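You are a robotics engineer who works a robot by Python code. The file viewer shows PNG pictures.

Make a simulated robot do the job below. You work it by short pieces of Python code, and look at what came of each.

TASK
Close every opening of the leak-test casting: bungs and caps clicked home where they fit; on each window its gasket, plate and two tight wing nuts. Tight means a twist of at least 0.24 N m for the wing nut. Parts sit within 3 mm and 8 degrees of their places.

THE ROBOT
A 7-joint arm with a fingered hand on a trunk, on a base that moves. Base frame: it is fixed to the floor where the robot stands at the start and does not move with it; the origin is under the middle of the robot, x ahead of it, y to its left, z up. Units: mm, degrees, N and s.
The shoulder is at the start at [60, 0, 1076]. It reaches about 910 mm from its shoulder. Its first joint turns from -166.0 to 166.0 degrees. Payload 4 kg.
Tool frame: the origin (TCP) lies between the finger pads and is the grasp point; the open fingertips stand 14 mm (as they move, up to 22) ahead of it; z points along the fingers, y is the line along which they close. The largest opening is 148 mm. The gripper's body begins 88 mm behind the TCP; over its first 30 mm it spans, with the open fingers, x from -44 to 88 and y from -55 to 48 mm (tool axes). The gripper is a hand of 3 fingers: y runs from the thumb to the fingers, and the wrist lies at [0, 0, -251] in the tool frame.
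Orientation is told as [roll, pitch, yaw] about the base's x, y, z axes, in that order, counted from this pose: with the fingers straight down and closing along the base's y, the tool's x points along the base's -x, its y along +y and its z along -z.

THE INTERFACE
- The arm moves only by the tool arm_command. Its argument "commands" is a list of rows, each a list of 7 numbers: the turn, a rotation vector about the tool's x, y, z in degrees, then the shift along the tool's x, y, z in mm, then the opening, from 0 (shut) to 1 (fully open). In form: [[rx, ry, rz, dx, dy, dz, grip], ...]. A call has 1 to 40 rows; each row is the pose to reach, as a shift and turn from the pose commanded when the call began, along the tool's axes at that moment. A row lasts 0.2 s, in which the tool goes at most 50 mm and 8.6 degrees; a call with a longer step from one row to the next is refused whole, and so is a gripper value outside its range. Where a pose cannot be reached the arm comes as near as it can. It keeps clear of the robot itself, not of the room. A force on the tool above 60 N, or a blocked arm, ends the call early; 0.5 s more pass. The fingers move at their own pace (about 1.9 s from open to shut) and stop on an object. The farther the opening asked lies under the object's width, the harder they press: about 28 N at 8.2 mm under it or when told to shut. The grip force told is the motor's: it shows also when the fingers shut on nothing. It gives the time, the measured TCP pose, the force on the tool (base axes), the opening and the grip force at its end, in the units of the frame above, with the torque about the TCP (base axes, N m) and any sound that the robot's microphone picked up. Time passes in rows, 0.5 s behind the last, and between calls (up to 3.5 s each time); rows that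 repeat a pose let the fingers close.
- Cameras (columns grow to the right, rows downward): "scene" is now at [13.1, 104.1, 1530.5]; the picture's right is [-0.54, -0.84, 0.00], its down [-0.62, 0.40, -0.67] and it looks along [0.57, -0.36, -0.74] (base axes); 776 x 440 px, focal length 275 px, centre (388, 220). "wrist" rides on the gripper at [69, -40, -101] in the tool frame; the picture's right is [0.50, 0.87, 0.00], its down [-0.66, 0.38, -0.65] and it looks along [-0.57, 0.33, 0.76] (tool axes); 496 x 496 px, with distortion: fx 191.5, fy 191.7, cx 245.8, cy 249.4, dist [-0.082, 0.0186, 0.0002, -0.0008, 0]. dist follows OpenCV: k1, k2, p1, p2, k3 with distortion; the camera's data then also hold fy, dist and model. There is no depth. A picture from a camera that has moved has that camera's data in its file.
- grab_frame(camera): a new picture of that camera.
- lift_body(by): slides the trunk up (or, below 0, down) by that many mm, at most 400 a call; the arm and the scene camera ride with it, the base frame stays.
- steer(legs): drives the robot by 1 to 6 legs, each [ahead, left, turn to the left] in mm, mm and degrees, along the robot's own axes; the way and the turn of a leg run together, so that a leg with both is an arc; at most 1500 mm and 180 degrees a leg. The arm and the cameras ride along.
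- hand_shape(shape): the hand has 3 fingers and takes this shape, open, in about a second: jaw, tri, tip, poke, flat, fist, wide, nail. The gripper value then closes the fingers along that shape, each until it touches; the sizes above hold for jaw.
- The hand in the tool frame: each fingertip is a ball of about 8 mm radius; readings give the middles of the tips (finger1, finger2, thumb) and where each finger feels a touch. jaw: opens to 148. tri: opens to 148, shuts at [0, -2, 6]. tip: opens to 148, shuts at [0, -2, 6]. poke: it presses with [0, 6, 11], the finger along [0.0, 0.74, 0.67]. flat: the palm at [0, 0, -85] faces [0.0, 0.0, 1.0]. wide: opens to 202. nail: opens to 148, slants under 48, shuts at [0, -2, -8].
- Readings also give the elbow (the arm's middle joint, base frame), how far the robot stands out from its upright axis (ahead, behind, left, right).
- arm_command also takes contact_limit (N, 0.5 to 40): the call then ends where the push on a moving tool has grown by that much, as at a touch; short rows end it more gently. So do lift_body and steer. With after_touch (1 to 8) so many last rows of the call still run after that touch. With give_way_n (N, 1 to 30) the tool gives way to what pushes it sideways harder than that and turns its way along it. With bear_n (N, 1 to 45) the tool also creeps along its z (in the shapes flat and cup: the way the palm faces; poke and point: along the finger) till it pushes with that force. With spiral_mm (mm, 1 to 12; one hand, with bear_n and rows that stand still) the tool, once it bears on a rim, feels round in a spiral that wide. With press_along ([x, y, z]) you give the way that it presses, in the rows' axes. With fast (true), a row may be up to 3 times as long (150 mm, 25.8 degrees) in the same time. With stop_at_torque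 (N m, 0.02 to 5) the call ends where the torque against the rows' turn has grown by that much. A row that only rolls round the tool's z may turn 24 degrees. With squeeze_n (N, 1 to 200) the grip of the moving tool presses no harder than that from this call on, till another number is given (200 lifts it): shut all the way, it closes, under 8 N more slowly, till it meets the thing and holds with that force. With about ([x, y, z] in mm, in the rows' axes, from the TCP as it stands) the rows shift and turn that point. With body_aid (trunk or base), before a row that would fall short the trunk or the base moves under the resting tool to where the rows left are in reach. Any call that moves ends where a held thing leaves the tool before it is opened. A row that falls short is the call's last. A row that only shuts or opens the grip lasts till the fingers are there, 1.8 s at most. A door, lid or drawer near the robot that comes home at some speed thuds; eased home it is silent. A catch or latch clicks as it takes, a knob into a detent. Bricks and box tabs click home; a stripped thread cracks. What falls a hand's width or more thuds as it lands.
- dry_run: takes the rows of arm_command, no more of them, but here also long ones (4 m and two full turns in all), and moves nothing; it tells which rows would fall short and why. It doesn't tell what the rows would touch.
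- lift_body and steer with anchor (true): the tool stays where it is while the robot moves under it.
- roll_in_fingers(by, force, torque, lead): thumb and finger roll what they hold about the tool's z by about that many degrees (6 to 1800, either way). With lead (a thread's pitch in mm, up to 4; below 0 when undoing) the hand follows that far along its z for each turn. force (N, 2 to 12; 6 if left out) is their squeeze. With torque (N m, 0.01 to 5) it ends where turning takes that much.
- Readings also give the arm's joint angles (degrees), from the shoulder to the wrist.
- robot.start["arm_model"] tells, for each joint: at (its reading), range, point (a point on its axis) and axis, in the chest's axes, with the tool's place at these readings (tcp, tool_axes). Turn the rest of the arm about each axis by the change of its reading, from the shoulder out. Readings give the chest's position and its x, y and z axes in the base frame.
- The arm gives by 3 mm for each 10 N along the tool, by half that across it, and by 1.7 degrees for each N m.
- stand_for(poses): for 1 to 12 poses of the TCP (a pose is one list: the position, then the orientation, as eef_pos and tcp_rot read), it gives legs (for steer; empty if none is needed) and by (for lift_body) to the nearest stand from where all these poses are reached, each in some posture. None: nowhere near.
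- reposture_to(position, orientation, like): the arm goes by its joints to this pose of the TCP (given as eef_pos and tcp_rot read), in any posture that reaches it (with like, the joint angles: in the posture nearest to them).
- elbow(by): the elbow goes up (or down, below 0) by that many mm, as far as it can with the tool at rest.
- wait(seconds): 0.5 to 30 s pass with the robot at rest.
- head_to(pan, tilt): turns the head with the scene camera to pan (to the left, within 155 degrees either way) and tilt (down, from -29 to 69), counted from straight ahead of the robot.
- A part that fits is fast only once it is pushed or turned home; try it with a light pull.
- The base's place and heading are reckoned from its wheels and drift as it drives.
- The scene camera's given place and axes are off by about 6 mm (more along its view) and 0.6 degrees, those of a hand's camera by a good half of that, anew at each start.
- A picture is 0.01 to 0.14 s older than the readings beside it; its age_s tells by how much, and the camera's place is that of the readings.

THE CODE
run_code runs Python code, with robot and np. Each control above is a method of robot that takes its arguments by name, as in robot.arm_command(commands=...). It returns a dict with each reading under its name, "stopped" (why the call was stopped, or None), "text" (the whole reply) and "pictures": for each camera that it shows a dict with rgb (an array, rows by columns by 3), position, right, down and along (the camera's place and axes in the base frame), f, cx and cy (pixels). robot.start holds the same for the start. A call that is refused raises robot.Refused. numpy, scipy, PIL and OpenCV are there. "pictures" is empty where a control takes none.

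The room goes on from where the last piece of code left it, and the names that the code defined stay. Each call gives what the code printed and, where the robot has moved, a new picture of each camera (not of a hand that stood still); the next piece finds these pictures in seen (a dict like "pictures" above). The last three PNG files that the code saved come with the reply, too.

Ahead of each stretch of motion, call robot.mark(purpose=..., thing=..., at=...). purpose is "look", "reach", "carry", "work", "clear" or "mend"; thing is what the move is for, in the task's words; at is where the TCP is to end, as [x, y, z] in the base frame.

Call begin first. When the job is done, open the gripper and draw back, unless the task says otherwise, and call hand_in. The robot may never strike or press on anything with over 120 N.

Request:
begin()

```text
The code runs in /workdir/runs/start0.
t: 0.0
eef_pos: [139.1, -288.0, 1146.5]
tcp_rot: [0.1, 0.0, 0.0]
wrist_force: [0.2, 0.7, 0.3]
torque: [0.02, 0.01, 0.01]
opening: 148.2
gripper_force: 0.1
shape: jaw
fingertips: [[70.9, 40.5, 5.4], [-70.7, 41.0, 5.5], [1.0, -81.9, 6.1]]
joint angles: [-4.2, -27.4, -55.9, 110.3, -22.4, 86.2, -136.9]
elbow: [-73.8, -39.4, 1384.9]
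trunk travel left (down, up): [-511.0, 79.0]
robot x, y, heading: [-3.5, 1.2, 0.1]
stands out: [261.0, 285.0, 310.0, 378.0]
chest position: [0.2, 1.2, 1076.9]
chest axes: [[1.0, 0.0, 0.0001], [0.0, 1.0, 0.0], [-0.0001, 0.0, 1.0]]
head pan, tilt: [-32.7, 47.8]
at 0 s; pictures: scene, wrist
```

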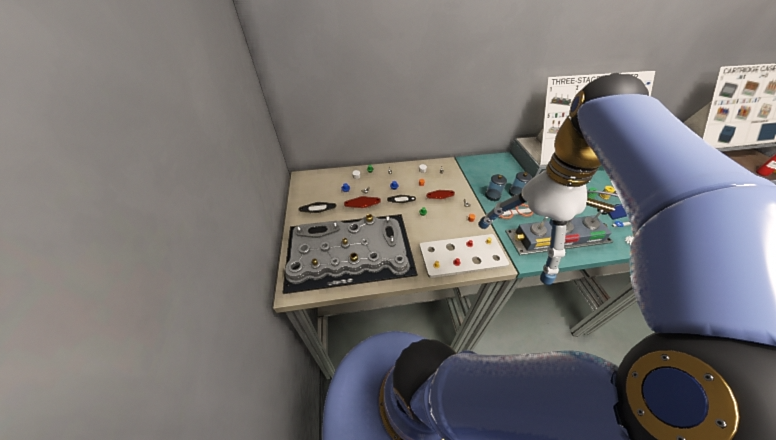

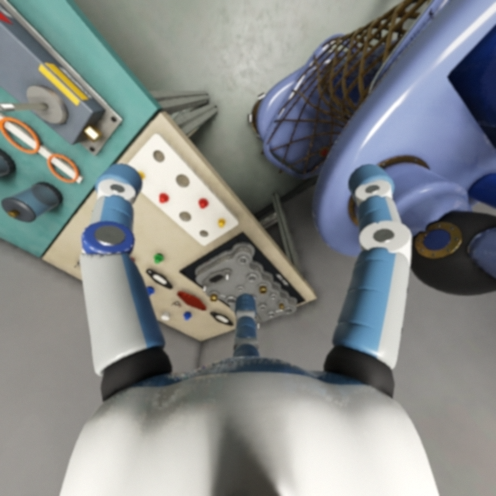

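```python
import numpy as np, cv2, pprint
from PIL import Image
s=robot.start
for k,v in s.items():
    if k!='pictures': print(k, v)
for c,p in s['pictures'].items():
    print(c,{k:v for k,v in p.items() if k!='rgb'})
im=s['pictures']['scene']['rgb']
Image.fromarray(im[140:320,260:540]).resize((1400,900),Image.LANCZOS).save('a.png')
im=s['pictures']['wrist']['rgb']
Image.fromarray(im[100:350,90:340]).resize((1000,1000),Image.LANCZOS).save('b.png')
```

```text
stopped None
text t: 0.0
eef_pos: [139.1, -288.0, 1146.5]
tcp_rot: [0.1, 0.0, 0.0]
wrist_force: [0.2, 0.7, 0.3]
torque: [0.02, 0.01, 0.01]
opening: 148.2
gripper_force: 0.1
shape: jaw
fingertips: [[70.9, 40.5, 5.4], [-70.7, 41.0, 5.5], [1.0, -81.9, 6.1]]
joint angles: [-4.2, -27.4, -55.9, 110.3, -22.4, 86.2, -136.9]
elbow: [-73.8, -39.4, 1384.9]
trunk travel left (down, up): [-511.0, 79.0]
robot x, y, heading: [-3.5, 1.2, 0.1]
stands out: [261.0, 285.0, 310.0, 378.0]
chest position: [0.2, 1.2, 1076.9]
chest axes: [[1.0, 0.0, 0.0001], [0.0, 1.0, 0.0], [-0.0001, 0.0, 1.0]]
head pan, tilt: [-32.7, 47.8]
t 0.0
eef_pos [139.1, -288.0, 1146.5]
tcp_rot [0.1, 0.0, 0.0]
wrist_force [0.2, 0.7, 0.3]
torque [0.02, 0.01, 0.01]
opening 148.2
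gripper_force 0.1
shape jaw
fingertips [[70.9, 40.5, 5.4], [-70.7, 41.0, 5.5], [1.0, -81.9, 6.1]]
joint angles [-4.2, -27.4, -55.9, 110.3, -22.4, 86.2, -136.9]
elbow [-73.8, -39.4, 1384.9]
trunk travel left (down, up) [-511.0, 79.0]
robot x, y, heading [-3.5, 1.2, 0.1]
stands out [261.0, 285.0, 310.0, 378.0]
chest position [0.2, 1.2, 1076.9]
chest axes [[1.0, 0.0, 0.0001], [0.0, 1.0, 0.0], [-0.0001, 0.0, 1.0]]
head pan, tilt [-32.7, 47.8]
arm_model {'at': [-4.19, -27.36, -55.85, 110.31, -22.4, 86.2, -136.86], 'range': [[-164.0, 164.0], [-84.0, 118.0], [-147.0, 147.0], [2.0, 147.0], [-164.0, 164.0], [-115.0, 115.0], [-172.0, 172.0]], 'point': [[60.1, 0.0, -161.7], [60.1, 0.0, 0.2], [13.8, -3.4, 89.9], [-73.8, -40.1, 308.6], [-11.9, -126.6, 335.4], [138.1, -286.8, 320.8], [138.1, -286.8, 250.8]], 'axis': [[-0.0001, 0.0, -1.0], [-0.0731, 0.9973, 0.0], [-0.4583, -0.0336, 0.8882], [0.692, 0.6135, 0.3803], [0.6821, -0.7282, -0.0663], [0.7299, 0.6836, 0.0001], [0.0, 0.0002, -1.0]], 'slides': [False, False, False, False, False, False, False], 'tcp': [138.1, -286.7, 70.1], 'tool_axes': [[-1.0, 0.0002, 0.0], [0.0002, 1.0, 0.0002], [0.0, 0.0002, -1.0]]}
scene {'position': array([  13.1,  104.1, 1530.5]), 'right': array([-0.5396, -0.8419,  0.    ]), 'down': array([-0.624 ,  0.3999, -0.6713]), 'along': array([ 0.5652, -0.3622, -0.7412]), 'f': 274.6, 'cx': 388.0, 'cy': 220.0, 'age_s': 0.022}
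wrist {'position': array([  68.6, -325.8, 1245. ]), 'right': array([-0.5002,  0.8659, -0.0011]), 'down': array([0.6545, 0.379 , 0.6543]), 'along': array([ 0.567 ,  0.3265, -0.7562]), 'f': 191.5, 'cx': 245.8, 'cy': 249.4, 'fy': 191.7, 'dist': array([-0.082 ,  0.0186,  0.0002, -0.0008,  0.    ]), 'model': 'radial', 'age_s': 0.033}
at 0 s; pictures: a.png, b.png
```

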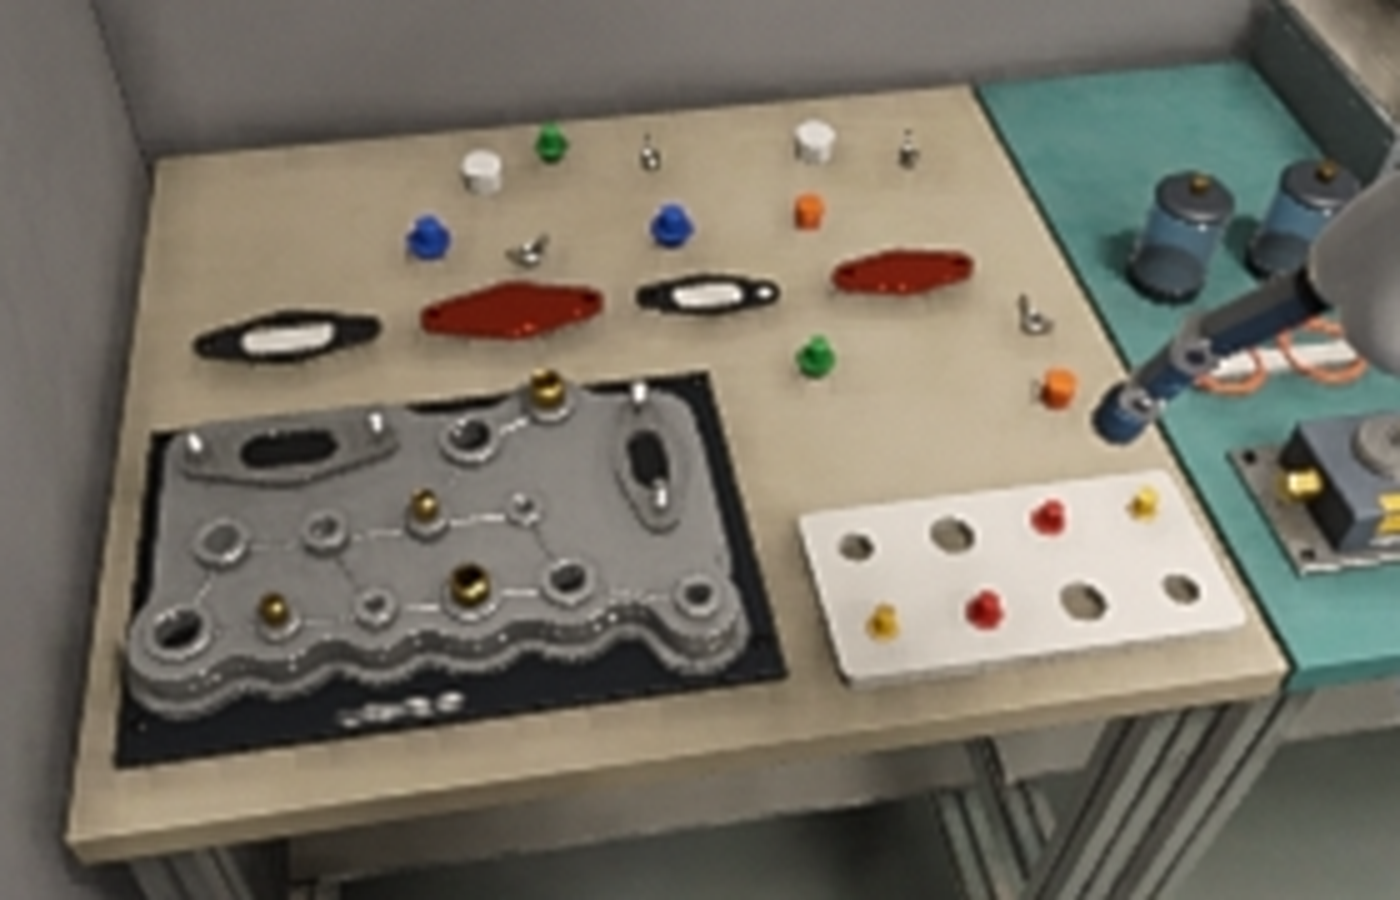

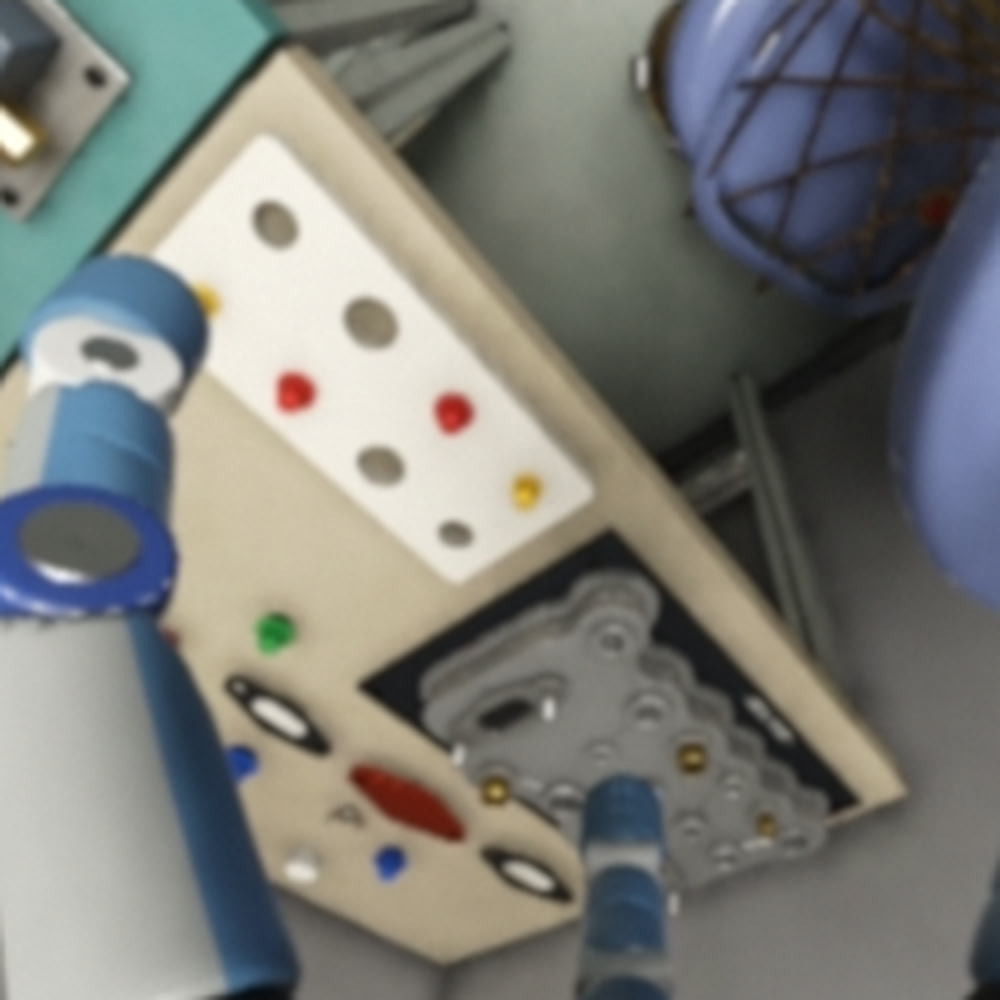

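```python
from scipy.spatial.transform import Rotation as Rot
from scipy.optimize import least_squares
np.set_printoptions(precision=2,suppress=True,linewidth=160)
def camR(p): return np.array([p['right'],p['down'],p['along']]).T
def ray(p,uv):
    uv=np.array(uv,float).reshape(-1,2)
    if 'dist' in p:
        K=np.array([[p['f'],0,p['cx']],[0,p['fy'],p['cy']],[0,0,1]])
        n=cv2.undistortPointsIter(uv.reshape(-1,1,2),K,np.array(p['dist'],float),None,None,(3,50,1e-9)).reshape(-1,2)
    else:
        n=(uv-[p['cx'],p['cy']])/p['f']
    d=np.c_[n,np.ones(len(n))]@camR(p).T
    return d/np.linalg.norm(d,axis=1)[:,None]
def proj(p,X):
    X=np.array(X,float).reshape(-1,3)
    c=(X-p['position'])@camR(p)
    x,y=c[:,0]/c[:,2],c[:,1]/c[:,2]
    if 'dist' in p:
        k1,k2,p1,p2,k3=p['dist']; r2=x*x+y*y
        f=1+k1*r2+k2*r2**2+k3*r2**3
        x,y=x*f+2*p1*x*y+p2*(r2+2*x*x), y*f+p1*(r2+2*y*y)+2*p2*x*y
        return np.c_[p['f']*x+p['cx'],p['fy']*y+p['cy']]
    return np.c_[p['f']*x+p['cx'],p['f']*y+p['cy']]
def onz(p,uv,z):
    d=ray(p,uv); t=(z-p['position'][2])/d[:,2]
    return np.squeeze(p['position']+d*t[:,None])
def tri(obs):
    A=np.zeros((3,3));b=np.zeros(3)
    for p,uv in obs:
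        d=ray(p,uv)[0];M=np.eye(3)-np.outer(d,d);A+=M;b+=M@p['position']
    X=np.linalg.solve(A,b)
    return X,[float(np.round(np.linalg.norm(proj(p,X)[0]-uv),2)) for p,uv in obs]
S0=s['pictures']['scene'];W0=s['pictures']['wrist']
sa=lambda x,y:np.array([260+(x+.5)/5-.5,140+(y+.5)/5-.5])
wb=lambda x,y:np.array([90+(x+.5)/4-.5,100+(y+.5)/4-.5])
prs={'h1':((856,547),(455,534)),'h2':((952,535),(380,466)),'h3':((1084,601),(371,323)),'h4':((1181,589),(275,224)),'red1':((1049,518),(294,392)),'red2':((985,610),(453,413)),'y':((883,622),(526,492)),'green':((816,358),(274,633)),'matcorner':((708,373),(358,686)),'matc2':((788,677),(610,529)),'matc3':((115,768),(862,803)),'gask':((708,295),(277,715)),'gask2':((288,339),(527,875)),'blue':((428,238),(389,862)),'white':((482,172),(301,866)),'brass':((547,386),(495,791)),'brass2':((469,582),(692,758)),'tabc':((1288,668),(283,46)),'tabc2':((68,838),(905,793))}
for k,(a,b) in prs.items(): print(k,*tri([(S0,sa(*a)),(W0,wb(*b))]))
```

```text
h1 [ 364.78 -275.63  851.81] [1.45, 1.74]
h2 [ 341.87 -333.11  849.09] [1.6, 2.06]
h3 [ 262.35 -366.66  847.21] [1.31, 1.8]
h4 [ 239.56 -426.67  840.84] [1.39, 2.05]
red1 [ 317.91 -390.84  851.87] [1.57, 2.18]
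red2 [ 286.57 -308.83  853.66] [1.26, 1.61]
y [ 310.98 -251.39  857.46] [1.36, 1.62]
green [ 506.13 -354.64  853.8 ] [1.89, 2.4]
matcorner [ 537.52 -285.91  848.25] [1.54, 1.79]
matc2 [ 318.54 -189.75  842.39] [1.54, 1.68]
matc3 [466.55 153.61 847.23] [1.13, 0.81]
gask [ 603.33 -331.87  847.82] [1.83, 2.21]
gask2 [724.12 -56.12 848.61] [1.62, 1.47]
blue [ 761.34 -185.65  854.52] [1.63, 1.67]
white [ 809.34 -258.07  856.22] [2.04, 2.22]
brass [ 543.18 -164.4   897.87] [1.07, 1.12]
brass2 [438.94 -53.25 893.76] [0.76, 0.7]
tabc [ 169.65 -450.58  821.14] [0.54, 0.86]
tabc2 [444.86 188.36 838.95] [0.79, 0.53]
at 0 s; pictures: none, as the robot has not moved
```

```python
im=S0['rgb']
Image.fromarray(im[240:440,240:640]).resize((1600,800),Image.LANCZOS).save('a.png')
Image.fromarray(W0['rgb']).resize((1240,1240),Image.LANCZOS).save('b.png')
ZT=842
P0={'y1':(883,622),'r1':(985,610),'r2':(1049,518),'y2':(1143,505),'or1':(1059,390),'or2':(809,212),'g1':(816,358),'g2':(551,145),'b1':(428,238),'b2':(671,226),'w1':(482,172),'w2':(814,143),'n1':(529,252),'n2':(650,155),'n3':(908,152),'n4':(1035,318),'gaskL':(288,339),'plL':(512,311),'gaskS':(708,295),'plS':(903,273)}
ang=np.radians(-23.3);U=np.array([np.cos(ang),np.sin(ang),0]);V=np.array([-np.sin(ang),np.cos(ang),0])
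for k,a in P0.items():
    X=onz(S0,sa(*a),855);print(k,X,'uv',round(X@U),round(X@V))
for k,a in {'FL':(68,838),'FR':(1288,660),'BL':(153,160),'BR':(972,86)}.items():
    X=onz(S0,sa(*a),ZT);print(k,X,'uv',round(X@U),round(X@V))
poses=[list(onz(S0,sa(*P0[k]),855))+[0,0,-23] for k in ['y1','y2','g2','n3','w2','gaskL','n4']]+[[480,120,900,0,0,-23],[650,60,900,0,0,-23]]
print(robot.stand_for(poses=poses))
```

```text
y1 [ 307.97 -250.78  855.  ] uv 382 -109
r1 [ 282.26 -306.17  855.  ] uv 380 -170
r2 [ 311.54 -385.21  855.  ] uv 439 -231
y2 [ 287.45 -441.55  855.  ] uv 439 -292
or1 [ 386.77 -466.73  855.  ] uv 540 -276
or2 [ 623.6  -437.65  855.  ] uv 746 -155
g1 [ 498.18 -348.03  855.  ] uv 595 -123
g2 [ 800.78 -314.29  855.  ] uv 860 28
b1 [ 752.8  -180.75  855.  ] uv 763 132
b2 [ 666.58 -340.54  855.  ] uv 747 -49
w1 [ 800.19 -251.6   855.  ] uv 834 85
w2 [ 689.42 -492.85  855.  ] uv 828 -180
n1 [ 698.63 -236.35  855.  ] uv 735 59
n2 [ 747.26 -373.91  855.  ] uv 834 -48
n3 [ 639.83 -548.65  855.  ] uv 805 -251
n4 [ 446.23 -501.47  855.  ] uv 608 -284
gaskL [710.05 -51.35 855.  ] uv 672 234
plL [ 650.73 -195.49  855.  ] uv 675 78
gaskS [ 589.57 -321.31  855.  ] uv 669 -62
plS [ 532.33 -453.54  855.  ] uv 668 -206
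FL [440.64 188.33 842.  ] uv 330 347
FR [ 167.15 -438.2   842.  ] uv 327 -336
BL [971.84 -42.73 842.  ] uv 909 345
BR [ 692.71 -666.42  842.  ] uv 900 -338
{'stopped': None, 'text': 'legs: [[225.0, -75.0, 0.0], [0.0, 0.0, -15.0]]\nby: -200.0', 'legs': [[225.0, -75.0, 0.0], [0.0, 0.0, -15.0]], 'by': -200.0, 'pictures': {}}
at 0 s; pictures: scene, wrist, a.png, b.png
```

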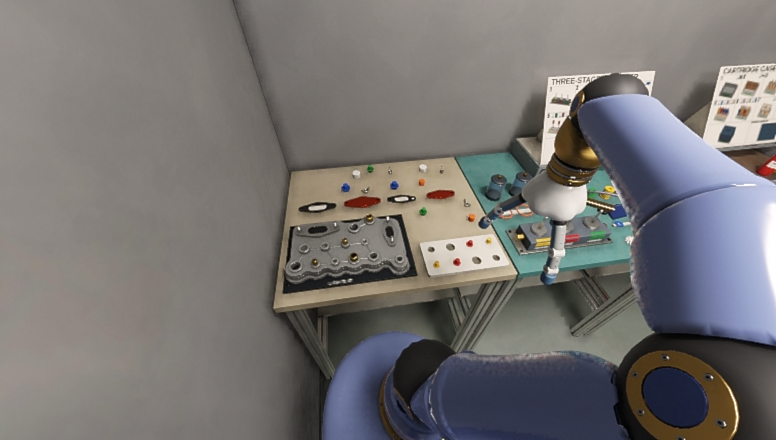

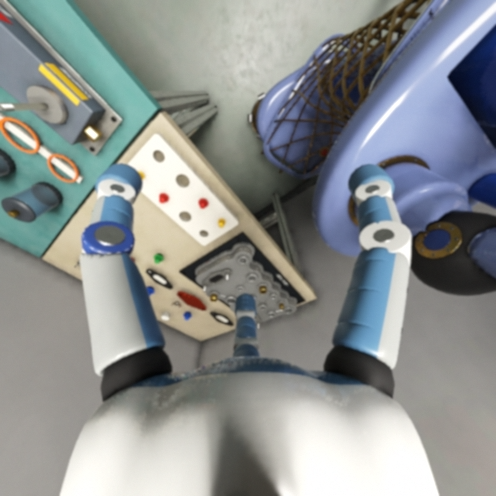

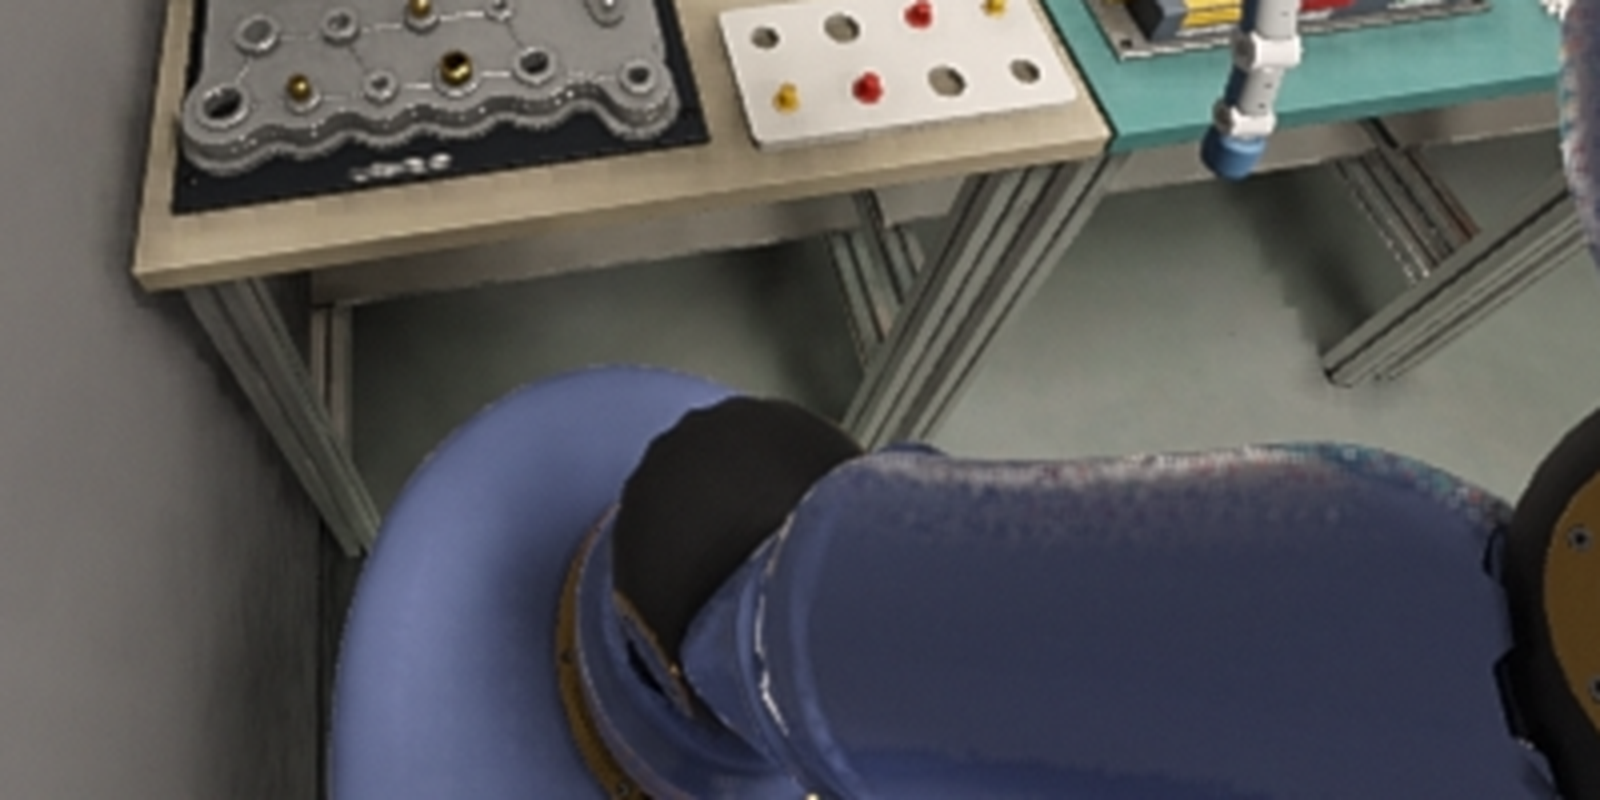

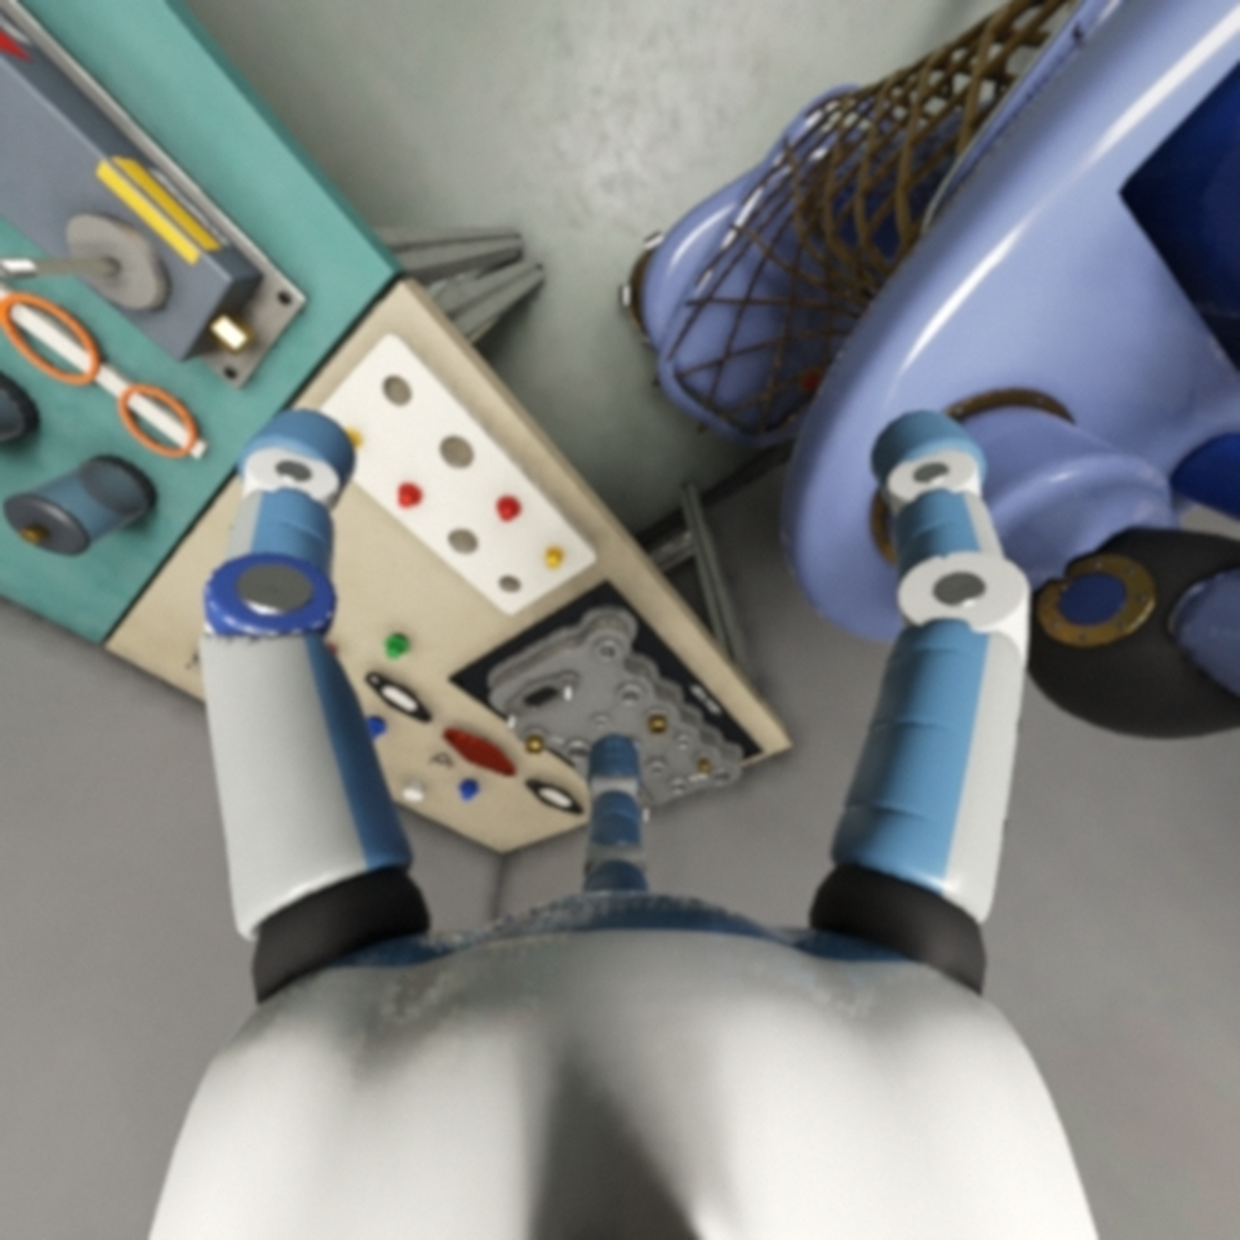

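```python
sb=lambda x,y:np.array([240+(x+.5)/4-.5,240+(y+.5)/4-.5])
sil=[(330,790),(345,620),(400,490),(480,410),(620,365),(720,390)]
for z in (800,850,890):
    print(z,[onz(S0,sb(*a),z)[:2].round().tolist() for a in sil])
silw=[(890,640),(830,622),(795,575),(782,520),(800,420),(850,310),(930,190),(1080,5)]
for z in (800,850,890):
    print(z,[onz(W0,np.array(a)/2.5,z)[:2].round().tolist() for a in silw])
print('base',[onz(W0,np.array(a)/2.5,150)[:2].round().tolist() for a in [(860,85),(790,130),(690,205),(640,290),(660,390),(720,435),(790,440)]])
print('legs',[ (lambda X:(round(X@U),round(X@V)))(onz(W0,np.array(a)/2.5,0)) for a in [(520,240),(540,270),(690,485)]])
print('leg', (lambda X:(round(X@U),round(X@V)))(onz(S0,sb(355,550),0)))
print('wall', [(lambda X:(round(X@U),round(X@V)))(onz(S0,sb(*a),0)) for a in [(320,560),(325,640)]])
R0=np.diag([-1.,1,-1])
def Rof(rpy): return Rot.from_euler('xyz',rpy,degrees=True).as_matrix()@R0
def rpyof(R): return Rot.from_matrix(R@R0.T).as_euler('xyz',degrees=True)
def rowto(p0,Ra,p1,Rb,g):
    return list(Rot.from_matrix(Ra.T@Rb).as_rotvec(degrees=True))+list(Ra.T@(np.array(p1)-p0))+[g]
p0=np.array(s['eef_pos']);Ra=Rof(s['tcp_rot'])
for u in (600,650,700,750,800):
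    r=robot.dry_run(commands=[rowto(p0,Ra,U*u+[0,0,860],Rof([0,0,0]),1)])
    print(u,r['text'])
```

```text
800 [[129.0, 194.0], [195.0, 156.0], [239.0, 99.0], [254.0, 36.0], [230.0, -55.0], [182.0, -101.0]]
850 [[121.0, 188.0], [182.0, 152.0], [224.0, 100.0], [238.0, 40.0], [215.0, -45.0], [170.0, -87.0]]
890 [[114.0, 183.0], [172.0, 149.0], [212.0, 100.0], [225.0, 44.0], [203.0, -36.0], [161.0, -76.0]]
800 [[247.0, 191.0], [265.0, 98.0], [235.0, 8.0], [190.0, -53.0], [104.0, -110.0], [15.0, -136.0], [-71.0, -143.0], [-165.0, -137.0]]
850 [[227.0, 133.0], [243.0, 50.0], [217.0, -29.0], [177.0, -84.0], [100.0, -134.0], [21.0, -158.0], [-55.0, -164.0], [-139.0, -158.0]]
890 [[211.0, 87.0], [226.0, 12.0], [202.0, -59.0], [166.0, -108.0], [96.0, -153.0], [26.0, -175.0], [-42.0, -180.0], [-118.0, -175.0]]
base [[-298.0, -82.0], [-200.0, -143.0], [-31.0, -229.0], [127.0, -236.0], [264.0, -101.0], [276.0, 71.0], [201.0, 218.0]]
legs [(361, -379), (363, -313), (366, 309)]
leg (351, 338)
wall [(347, 380), (261, 374)]
600 every row is in reach
fingertips at the last pose, as now bent (base frame): [[479.0, -196.0, 853.0], [621.0, -196.0, 853.0], [550.0, -319.0, 854.0]]
650 every row is in reach
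fingertips at the last pose, as now bent (base frame): [[525.0, -215.0, 853.0], [667.0, -215.0, 853.0], [596.0, -338.0, 854.0]]
700 every row is in reach
fingertips at the last pose, as now bent (base frame): [[571.0, -235.0, 854.0], [713.0, -235.0, 854.0], [642.0, -358.0, 854.0]]
750 would fall short: row 1 (row 1: the arm is stretched; short by 39.0 mm and 0.0 degrees; no clear posture reaches the last pose from here; it does with the base 100.0 mm ahead and 0.0 to the left; it does with the tool turned by [0.0, -30.0, 0.0] degrees about the base axes; with body_aid the robot looks for a place from which the rows are in reach)
fingertips at the last pose, as now bent (base frame): [[617.0, -255.0, 854.0], [759.0, -255.0, 854.0], [688.0, -378.0, 854.0]]
800 would fall short: row 1 (row 1: the arm is stretched; short by 103.0 mm and 0.0 degrees; no clear posture reaches the last pose from here; it does with the base 200.0 mm ahead and 0.0 to the left; with body_aid the robot looks for a place from which the rows are in reach)
fingertips at the last pose, as now bent (base frame): [[663.0, -275.0, 854.0], [805.0, -275.0, 854.0], [734.0, -398.0, 854.0]]
at 0 s; pictures: scene, wrist
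```

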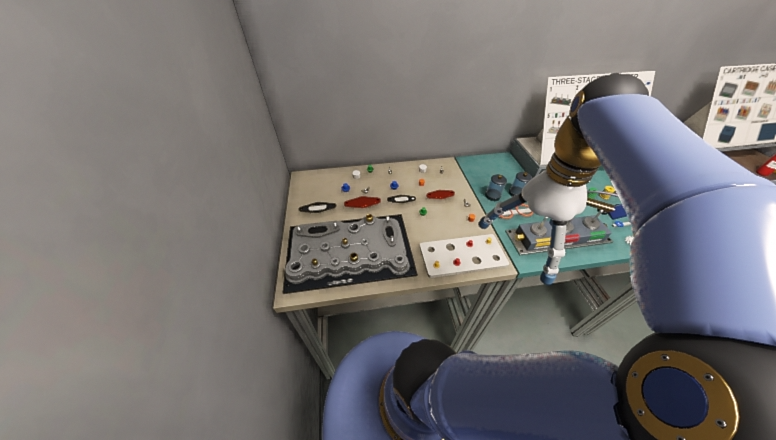

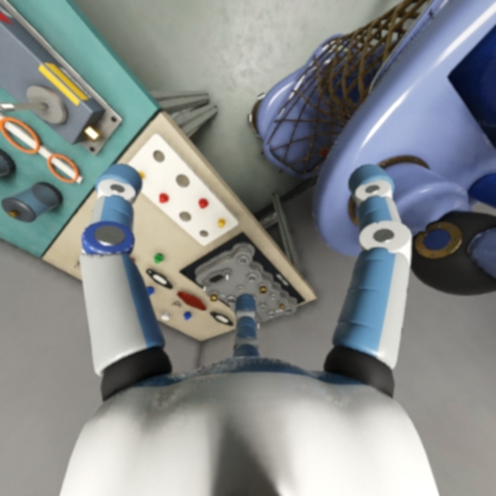

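```python
from scipy.spatial.transform import Slerp
from scipy.interpolate import CubicSpline
LOG=[]
st={'p':np.array(s['eef_pos'],float),'R':Rof(s['tcp_rot']),'g':1.0,'r':s}
def upd(r,tag=''):
    st['p']=np.array(r['eef_pos'],float);st['R']=Rof(r['tcp_rot']);st['r']=r
    pics=r.get('pictures') or {}
    LOG.append({'tag':tag,'r':r,'p':st['p'].copy(),'R':st['R'].copy(),'w':pics.get('wrist'),'s':pics.get('scene')})
    return r
upd(s,'start')
def brief(r):
    keys=['t','eef_pos','tcp_rot','wrist_force','torque','opening','gripper_force']
    print('#%d'%(len(LOG)-1),' '.join(f"{k}={r.get(k)}" for k in keys),'| stopped:',r['stopped'])
    known=('t:','eef_pos','tcp_rot','wrist_force','torque','opening','gripper_force','shape','elbow','trunk','robot x','stands','chest','head pan')
    for l in r['text'].split('\n'):
        if not l.startswith(known): print('   ',l)
def path_rows(pts,R1=None,g1=None,vmax=42.,wmax=8.,blend=40.,rot_span=(0,1),g_span=(0,1),nmin=2,g0=None):
    p0=st['p'];Ra=st['R'];g0=st['g'] if g0 is None else g0
    g1=g0 if g1 is None else g1; R1=Ra if R1 is None else R1
    P=[p0]+[np.array(q,float) for q in pts]
    dense=[P[0]]
    for i in range(1,len(P)-1):
        a,b,c=P[i-1],P[i],P[i+1]
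        la,lc=np.linalg.norm(b-a),np.linalg.norm(c-b)
        da=min(blend,la*(0.5 if i>1 else 0.7));dc=min(blend,lc*(0.5 if i<len(P)-2 else 0.7))
        A=b+(a-b)/max(la,1e-9)*da;C=b+(c-b)/max(lc,1e-9)*dc
        for t in np.linspace(0,1,15): dense.append((1-t)**2*A+2*t*(1-t)*b+t*t*C)
    dense.append(P[-1]);dense=np.array(dense)
    sl=np.r_[0,np.cumsum(np.linalg.norm(np.diff(dense,axis=0),axis=1))];L=sl[-1]
    rv=Rot.from_matrix(Ra.T@R1).as_rotvec(degrees=True)
    for n in range(nmin,41):
        t=np.arange(n+1)/n;a=min(0.5,2.5/n)
        f=np.where(t<a,t*t/(2*a*(1-a)),np.where(t>1-a,1-(1-t)**2/(2*a*(1-a)),(t-a/2)/(1-a)))
        fr=np.clip((f-rot_span[0])/(rot_span[1]-rot_span[0]),0,1)
        if np.diff(f).max()*L<=vmax and np.diff(fr).max()*np.linalg.norm(rv)<=wmax: break
    else: raise Exception('path too long')
    fg=np.clip((f-g_span[0])/(g_span[1]-g_span[0]),0,1)
    rows=[]
    for i in range(1,n+1):
        q=np.array([np.interp(f[i]*L,sl,dense[:,k]) for k in range(3)]) if L>1e-6 else P[-1]
        rows.append([float(x) for x in list(rv*fr[i])+list(Ra.T@(q-p0))+[g0+(g1-g0)*fg[i]]])
    return rows
def cmd(rows,tag='',quiet=False,**kw):
    r=robot.arm_command(commands=rows,**kw);st['g']=rows[-1][6];upd(r,tag)
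    if not quiet: brief(r)
    return r
def go(pts,yaw=None,g=None,R=None,tag='',kw={},check=True,**pk):
    if R is None and yaw is not None: R=Rof([0,0,yaw])
    rows=path_rows(pts,R,g,**pk)
    if check:
        d=robot.dry_run(commands=rows)
        if not d['text'].startswith('every row'): raise Exception(d['text'])
    return cmd(rows,tag,**kw)
def crop(im,c,half,sc,name=None):
    x,y=int(round(c[0])),int(round(c[1]));hx,hy=(half,half) if np.isscalar(half) else half
    I=Image.fromarray(im).crop((x-hx,y-hy,x+hx,y+hy)).resize((2*hx*sc,2*hy*sc),Image.BICUBIC)
    if name: I.save(name)
    return I
robot.mark(purpose='reach',thing='yellow bung',at=[308,-251,865])
r=go([[308,-251,975]],yaw=20,g=0.3,tag='above y1')
Image.fromarray(LOG[-1]['w']['rgb']).resize((1240,1240),Image.BICUBIC).save('a.png')
w=LOG[-1]['w'];print(st['R'].T@(w['position']-st['p']), st['R'].T@camR(w))
w=LOG[0]['w'];print(LOG[0]['R'].T@(w['position']-LOG[0]['p']), LOG[0]['R'].T@camR(w))
```

```text
#1 t=2.4 eef_pos=[304.0, -249.4, 973.1] tcp_rot=[-0.1, 0.1, 19.8] wrist_force=[-0.4, -0.1, 0.5] torque=[-0.03, 0.01, -0.01] opening=48.1 gripper_force=0.1 | stopped: None
    fingertips: [[27.4, 15.1, 6.0], [-26.9, 14.3, 5.5], [-0.1, -32.9, 5.4]]
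    joint angles: [-71.2, -19.0, -107.8, 123.0, -22.8, 53.2, -133.2]
    joints allow a turn about the tool's z of: [320.0, -80.0]
Traceback (most recent call last):
  File "code5", line 62, in <module>
    Image.fromarray(LOG[-1]['w']['rgb']).resize((1240,1240),Image.BICUBIC).save('a.png')
                    ~~~~~~~~~~~~^^^^^^^
TypeError: 'NoneType' object is not subscriptable
at 2 s; pictures: scene, wrist
```

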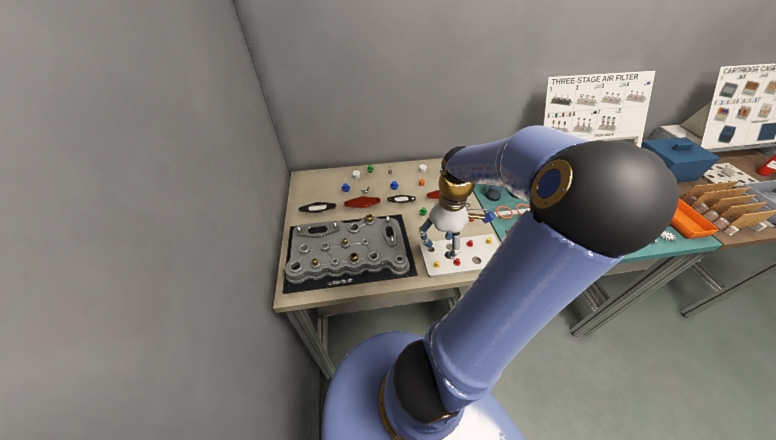

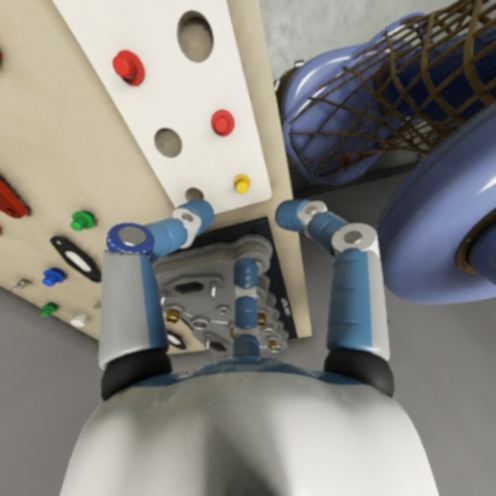

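```python
print(r['text']);print(r.keys(), r['pictures'].keys())
def snap(n=1,scene=False):
    ims=[robot.grab_frame(camera='wrist') for _ in range(n)]
    w=dict(ims[-1]['pictures']['wrist'])
    w['rgb']=np.mean([i['pictures']['wrist']['rgb'] for i in ims],axis=0).round().astype(np.uint8)
    LOG[-1]['w']=w
    if scene: LOG[-1]['s']=robot.grab_frame(camera='scene')['pictures']['scene']
    return w
g=robot.grab_frame(camera='wrist');print(g['text']);print({k:v for k,v in g.items() if k not in('pictures','text')})
print({k:v for k,v in seen['wrist'].items() if k!='rgb'})
print({k:v for k,v in g['pictures']['wrist'].items() if k!='rgb'})
print('noise',np.std(g['pictures']['wrist']['rgb'].astype(float)-seen['wrist']['rgb']))
w=snap(1,True)
Image.fromarray(w['rgb']).resize((1240,1240),Image.BICUBIC).save('a.png')
np.set_printoptions(precision=3)
for i in (0,1):
    w=LOG[i]['w'];print(LOG[i]['R'].T@(w['position']-LOG[i]['p']), LOG[i]['R'].T@camR(w))
```

```text
t: 2.4
eef_pos: [304.0, -249.4, 973.1]
tcp_rot: [-0.1, 0.1, 19.8]
wrist_force: [-0.4, -0.1, 0.5]
torque: [-0.03, 0.01, -0.01]
opening: 48.1
gripper_force: 0.1
shape: jaw
fingertips: [[27.4, 15.1, 6.0], [-26.9, 14.3, 5.5], [-0.1, -32.9, 5.4]]
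joint angles: [-71.2, -19.0, -107.8, 123.0, -22.8, 53.2, -133.2]
elbow: [53.8, -126.0, 1391.8]
joints allow a turn about the tool's z of: [320.0, -80.0]
trunk travel left (down, up): [-511.0, 79.0]
robot x, y, heading: [-3.5, 1.2, 0.1]
stands out: [359.0, 285.0, 310.0, 335.0]
chest position: [0.3, 1.2, 1076.7]
chest axes: [[1.0, 0.0, 0.0001], [0.0, 1.0, 0.0], [-0.0001, 0.0, 1.0]]
head pan, tilt: [-32.7, 47.8]
dict_keys(['stopped', 'text', 't', 'eef_pos', 'tcp_rot', 'wrist_force', 'torque', 'opening', 'gripper_force', 'shape', 'fingertips', 'joint angles', 'elbow', "joints allow a turn about the tool's z of", 'trunk travel left (down, up)', 'robot x, y, heading', 'stands out', 'chest position', 'chest axes', 'head pan, tilt', 'pictures']) dict_keys([])
taken
{'stopped': None, 'taken': ''}
{'position': array([ 254. , -309.5, 1074. ]), 'right': array([-0.76,  0.65,  0.  ]), 'down': array([0.49, 0.58, 0.65]), 'along': array([ 0.42,  0.5 , -0.76]), 'f': 191.5, 'cx': 245.8, 'cy': 249.4, 'fy': 191.7, 'dist': array([-0.08,  0.02,  0.  , -0.  ,  0.  ]), 'model': 'radial', 'age_s': 0.029}
{'position': array([ 254. , -309.5, 1074. ]), 'right': array([-0.76,  0.65,  0.  ]), 'down': array([0.49, 0.58, 0.65]), 'along': array([ 0.42,  0.5 , -0.76]), 'f': 191.5, 'cx': 245.8, 'cy': 249.4, 'fy': 191.7, 'dist': array([-0.08,  0.02,  0.  , -0.  ,  0.  ]), 'model': 'radial', 'age_s': 0.029}
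noise 6.78258030531313
[ 70.5   -37.628 -98.566] [[ 0.5   -0.654 -0.567]
 [ 0.866  0.38   0.325]
 [ 0.003 -0.654  0.757]]
[  67.578  -39.786 -100.713] [[ 0.497 -0.656 -0.568]
 [ 0.868  0.375  0.326]
 [-0.001 -0.656  0.755]]
at 2 s; pictures: a.png
```

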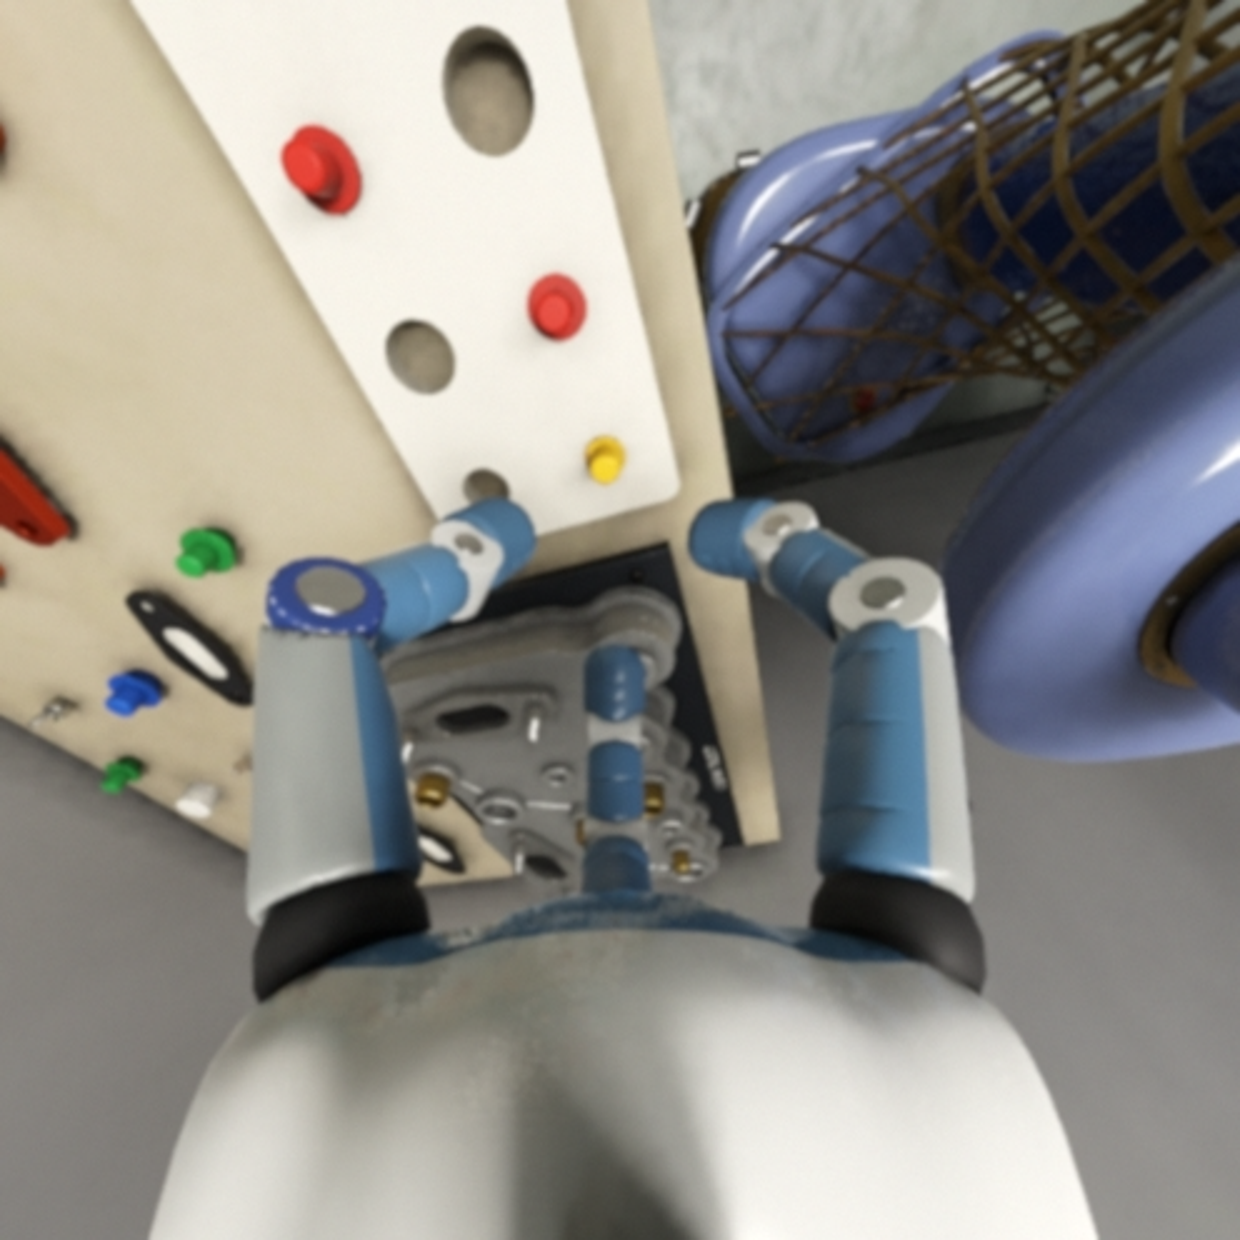

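```python
np.set_printoptions(precision=2)
c30,s30=np.cos(np.radians(30)),0.5
al=np.array([-0.567,0.3274,0.7559]);al/=np.linalg.norm(al);rt=np.array([0.5,c30,0]);dn=np.cross(al,rt)
RTC=np.array([rt,dn,al]).T; TTC=np.array([69.,-40,-101])
def tool_from_cam(w):
    Rc=camR(w);u,_,vt=np.linalg.svd(Rc);Rc=u@vt
    R=Rc@RTC.T; return w['position']-R@TTC,R
for i in (0,1):
    p,R=tool_from_cam(LOG[i]['w']);print(p,rpyof(R),LOG[i]['p'])
import time;t=time.time();w=snap(6);print(time.time()-t)
W1=w
f=lambda x,y:np.array([(x+.5)/2.5-.5,(y+.5)/2.5-.5])
for k,(a,b,c) in {'h1':((856,547),(455,534),(486,492)),'h2':((952,535),(380,466),(420,356)),'h3':((1084,601),(371,323),(488,90)),'red1':((1049,518),(294,392),(322,170)),'red2':((985,610),(453,413),(556,307)),'y':((883,622),(526,492),(604,460)),'green':((816,358),(274,633),(207,552)),'matc2':((788,677),(610,529),(668,543)),'tabc2':((68,838),(905,793),(778,840)),'rackc':((845,682),(594,491),(680,495))}.items():
    print(k,*tri([(W0,wb(*b)),(W1,f(*c))]),*tri([(S0,sa(*a)),(W0,wb(*b)),(W1,f(*c))]))
def sil(w,uv,ax):
    d=ray(w,uv)[0];o=w['position'];t=((np.array(ax)-o[:2])@d[:2])/(d[:2]@d[:2]);X=o+t*d
    return X.round().tolist(),round(np.linalg.norm(X[:2]-ax))
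print('net',[sil(W1,f(*a),(-3.5,1.2)) for a in [(850,450),(920,410),(1000,385),(1070,385)]])
print('plat',[sil(W1,f(*a),(56.5,1.2)) for a in [(1100,370),(1000,470),(950,550),(945,620),(970,710),(1050,755),(1150,757)]])
print('ring',[sil(W1,f(*a),(56.5,1.2)) for a in [(1142,640),(1172,630)]])
Image.fromarray(w['rgb'][0:330,250:496]).resize((984,1320),Image.BICUBIC).save('a.png')
crop(w['rgb'],(200,120),110,6,'b.png')
```

```text
[ 137.6  -285.91 1143.95] [-0.07 -0.01  0.01] [ 139.1 -288.  1146.5]
[ 305.46 -248.75  972.89] [-0.03  0.08 19.61] [ 304.  -249.4  973.1]
2.6234323978424072
h1 [ 368.31 -274.65  855.34] [0.98, 2.1] [ 365.48 -274.25  854.23] [1.98, 1.42, 3.45]
h2 [ 343.92 -332.8   853.41] [0.77, 1.91] [ 343.03 -332.59  849.03] [1.88, 1.79, 2.27]
h3 [ 260.95 -365.26  857.26] [0.67, 2.14] [ 261.41 -366.09  848.67] [1.22, 1.94, 0.82]
red1 [ 319.   -390.63  857.23] [0.62, 1.93] [ 319.17 -391.54  850.58] [1.74, 1.97, 1.13]
red2 [ 286.74 -307.95  860.35] [0.87, 2.19] [ 286.6  -307.66  854.63] [1.37, 1.61, 2.24]
y [ 310.71 -251.68  866.33] [0.86, 1.88] [ 311.11 -250.02  859.53] [1.67, 1.5, 2.68]
green [ 538.73 -359.03  834.69] [0.41, 0.8] [ 504.64 -353.28  858.77] [2.49, 1.89, 3.5]
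matc2 [ 317.46 -192.26  854.46] [0.81, 1.56] [ 318.5  -188.44  845.57] [1.97, 1.53, 2.64]
tabc2 [442.57 180.6  847.4 ] [0.64, 0.83] [444.44 187.45 842.67] [1.46, 0.6, 1.48]
rackc [ 295.01 -214.64  860.29] [1.42, 2.89] [ 295.8  -211.17  850.95] [1.88, 1.92, 3.71]
net [([170.0, 43.0, 495.0], 178), ([85.0, 44.0, 506.0], 98), ([33.0, 25.0, 579.0], 43), ([15.0, 15.0, 652.0], 23)]
plat [([25.0, -24.0, 706.0], 40), ([101.0, 22.0, 694.0], 49), ([172.0, 29.0, 741.0], 119), ([210.0, 22.0, 810.0], 155), ([232.0, 13.0, 890.0], 176), ([209.0, 22.0, 930.0], 154), ([171.0, 29.0, 945.0], 118)]
ring [([131.0, 28.0, 883.0], 79), ([118.0, 26.0, 885.0], 66)]
at 2 s; pictures: a.png, b.png
```

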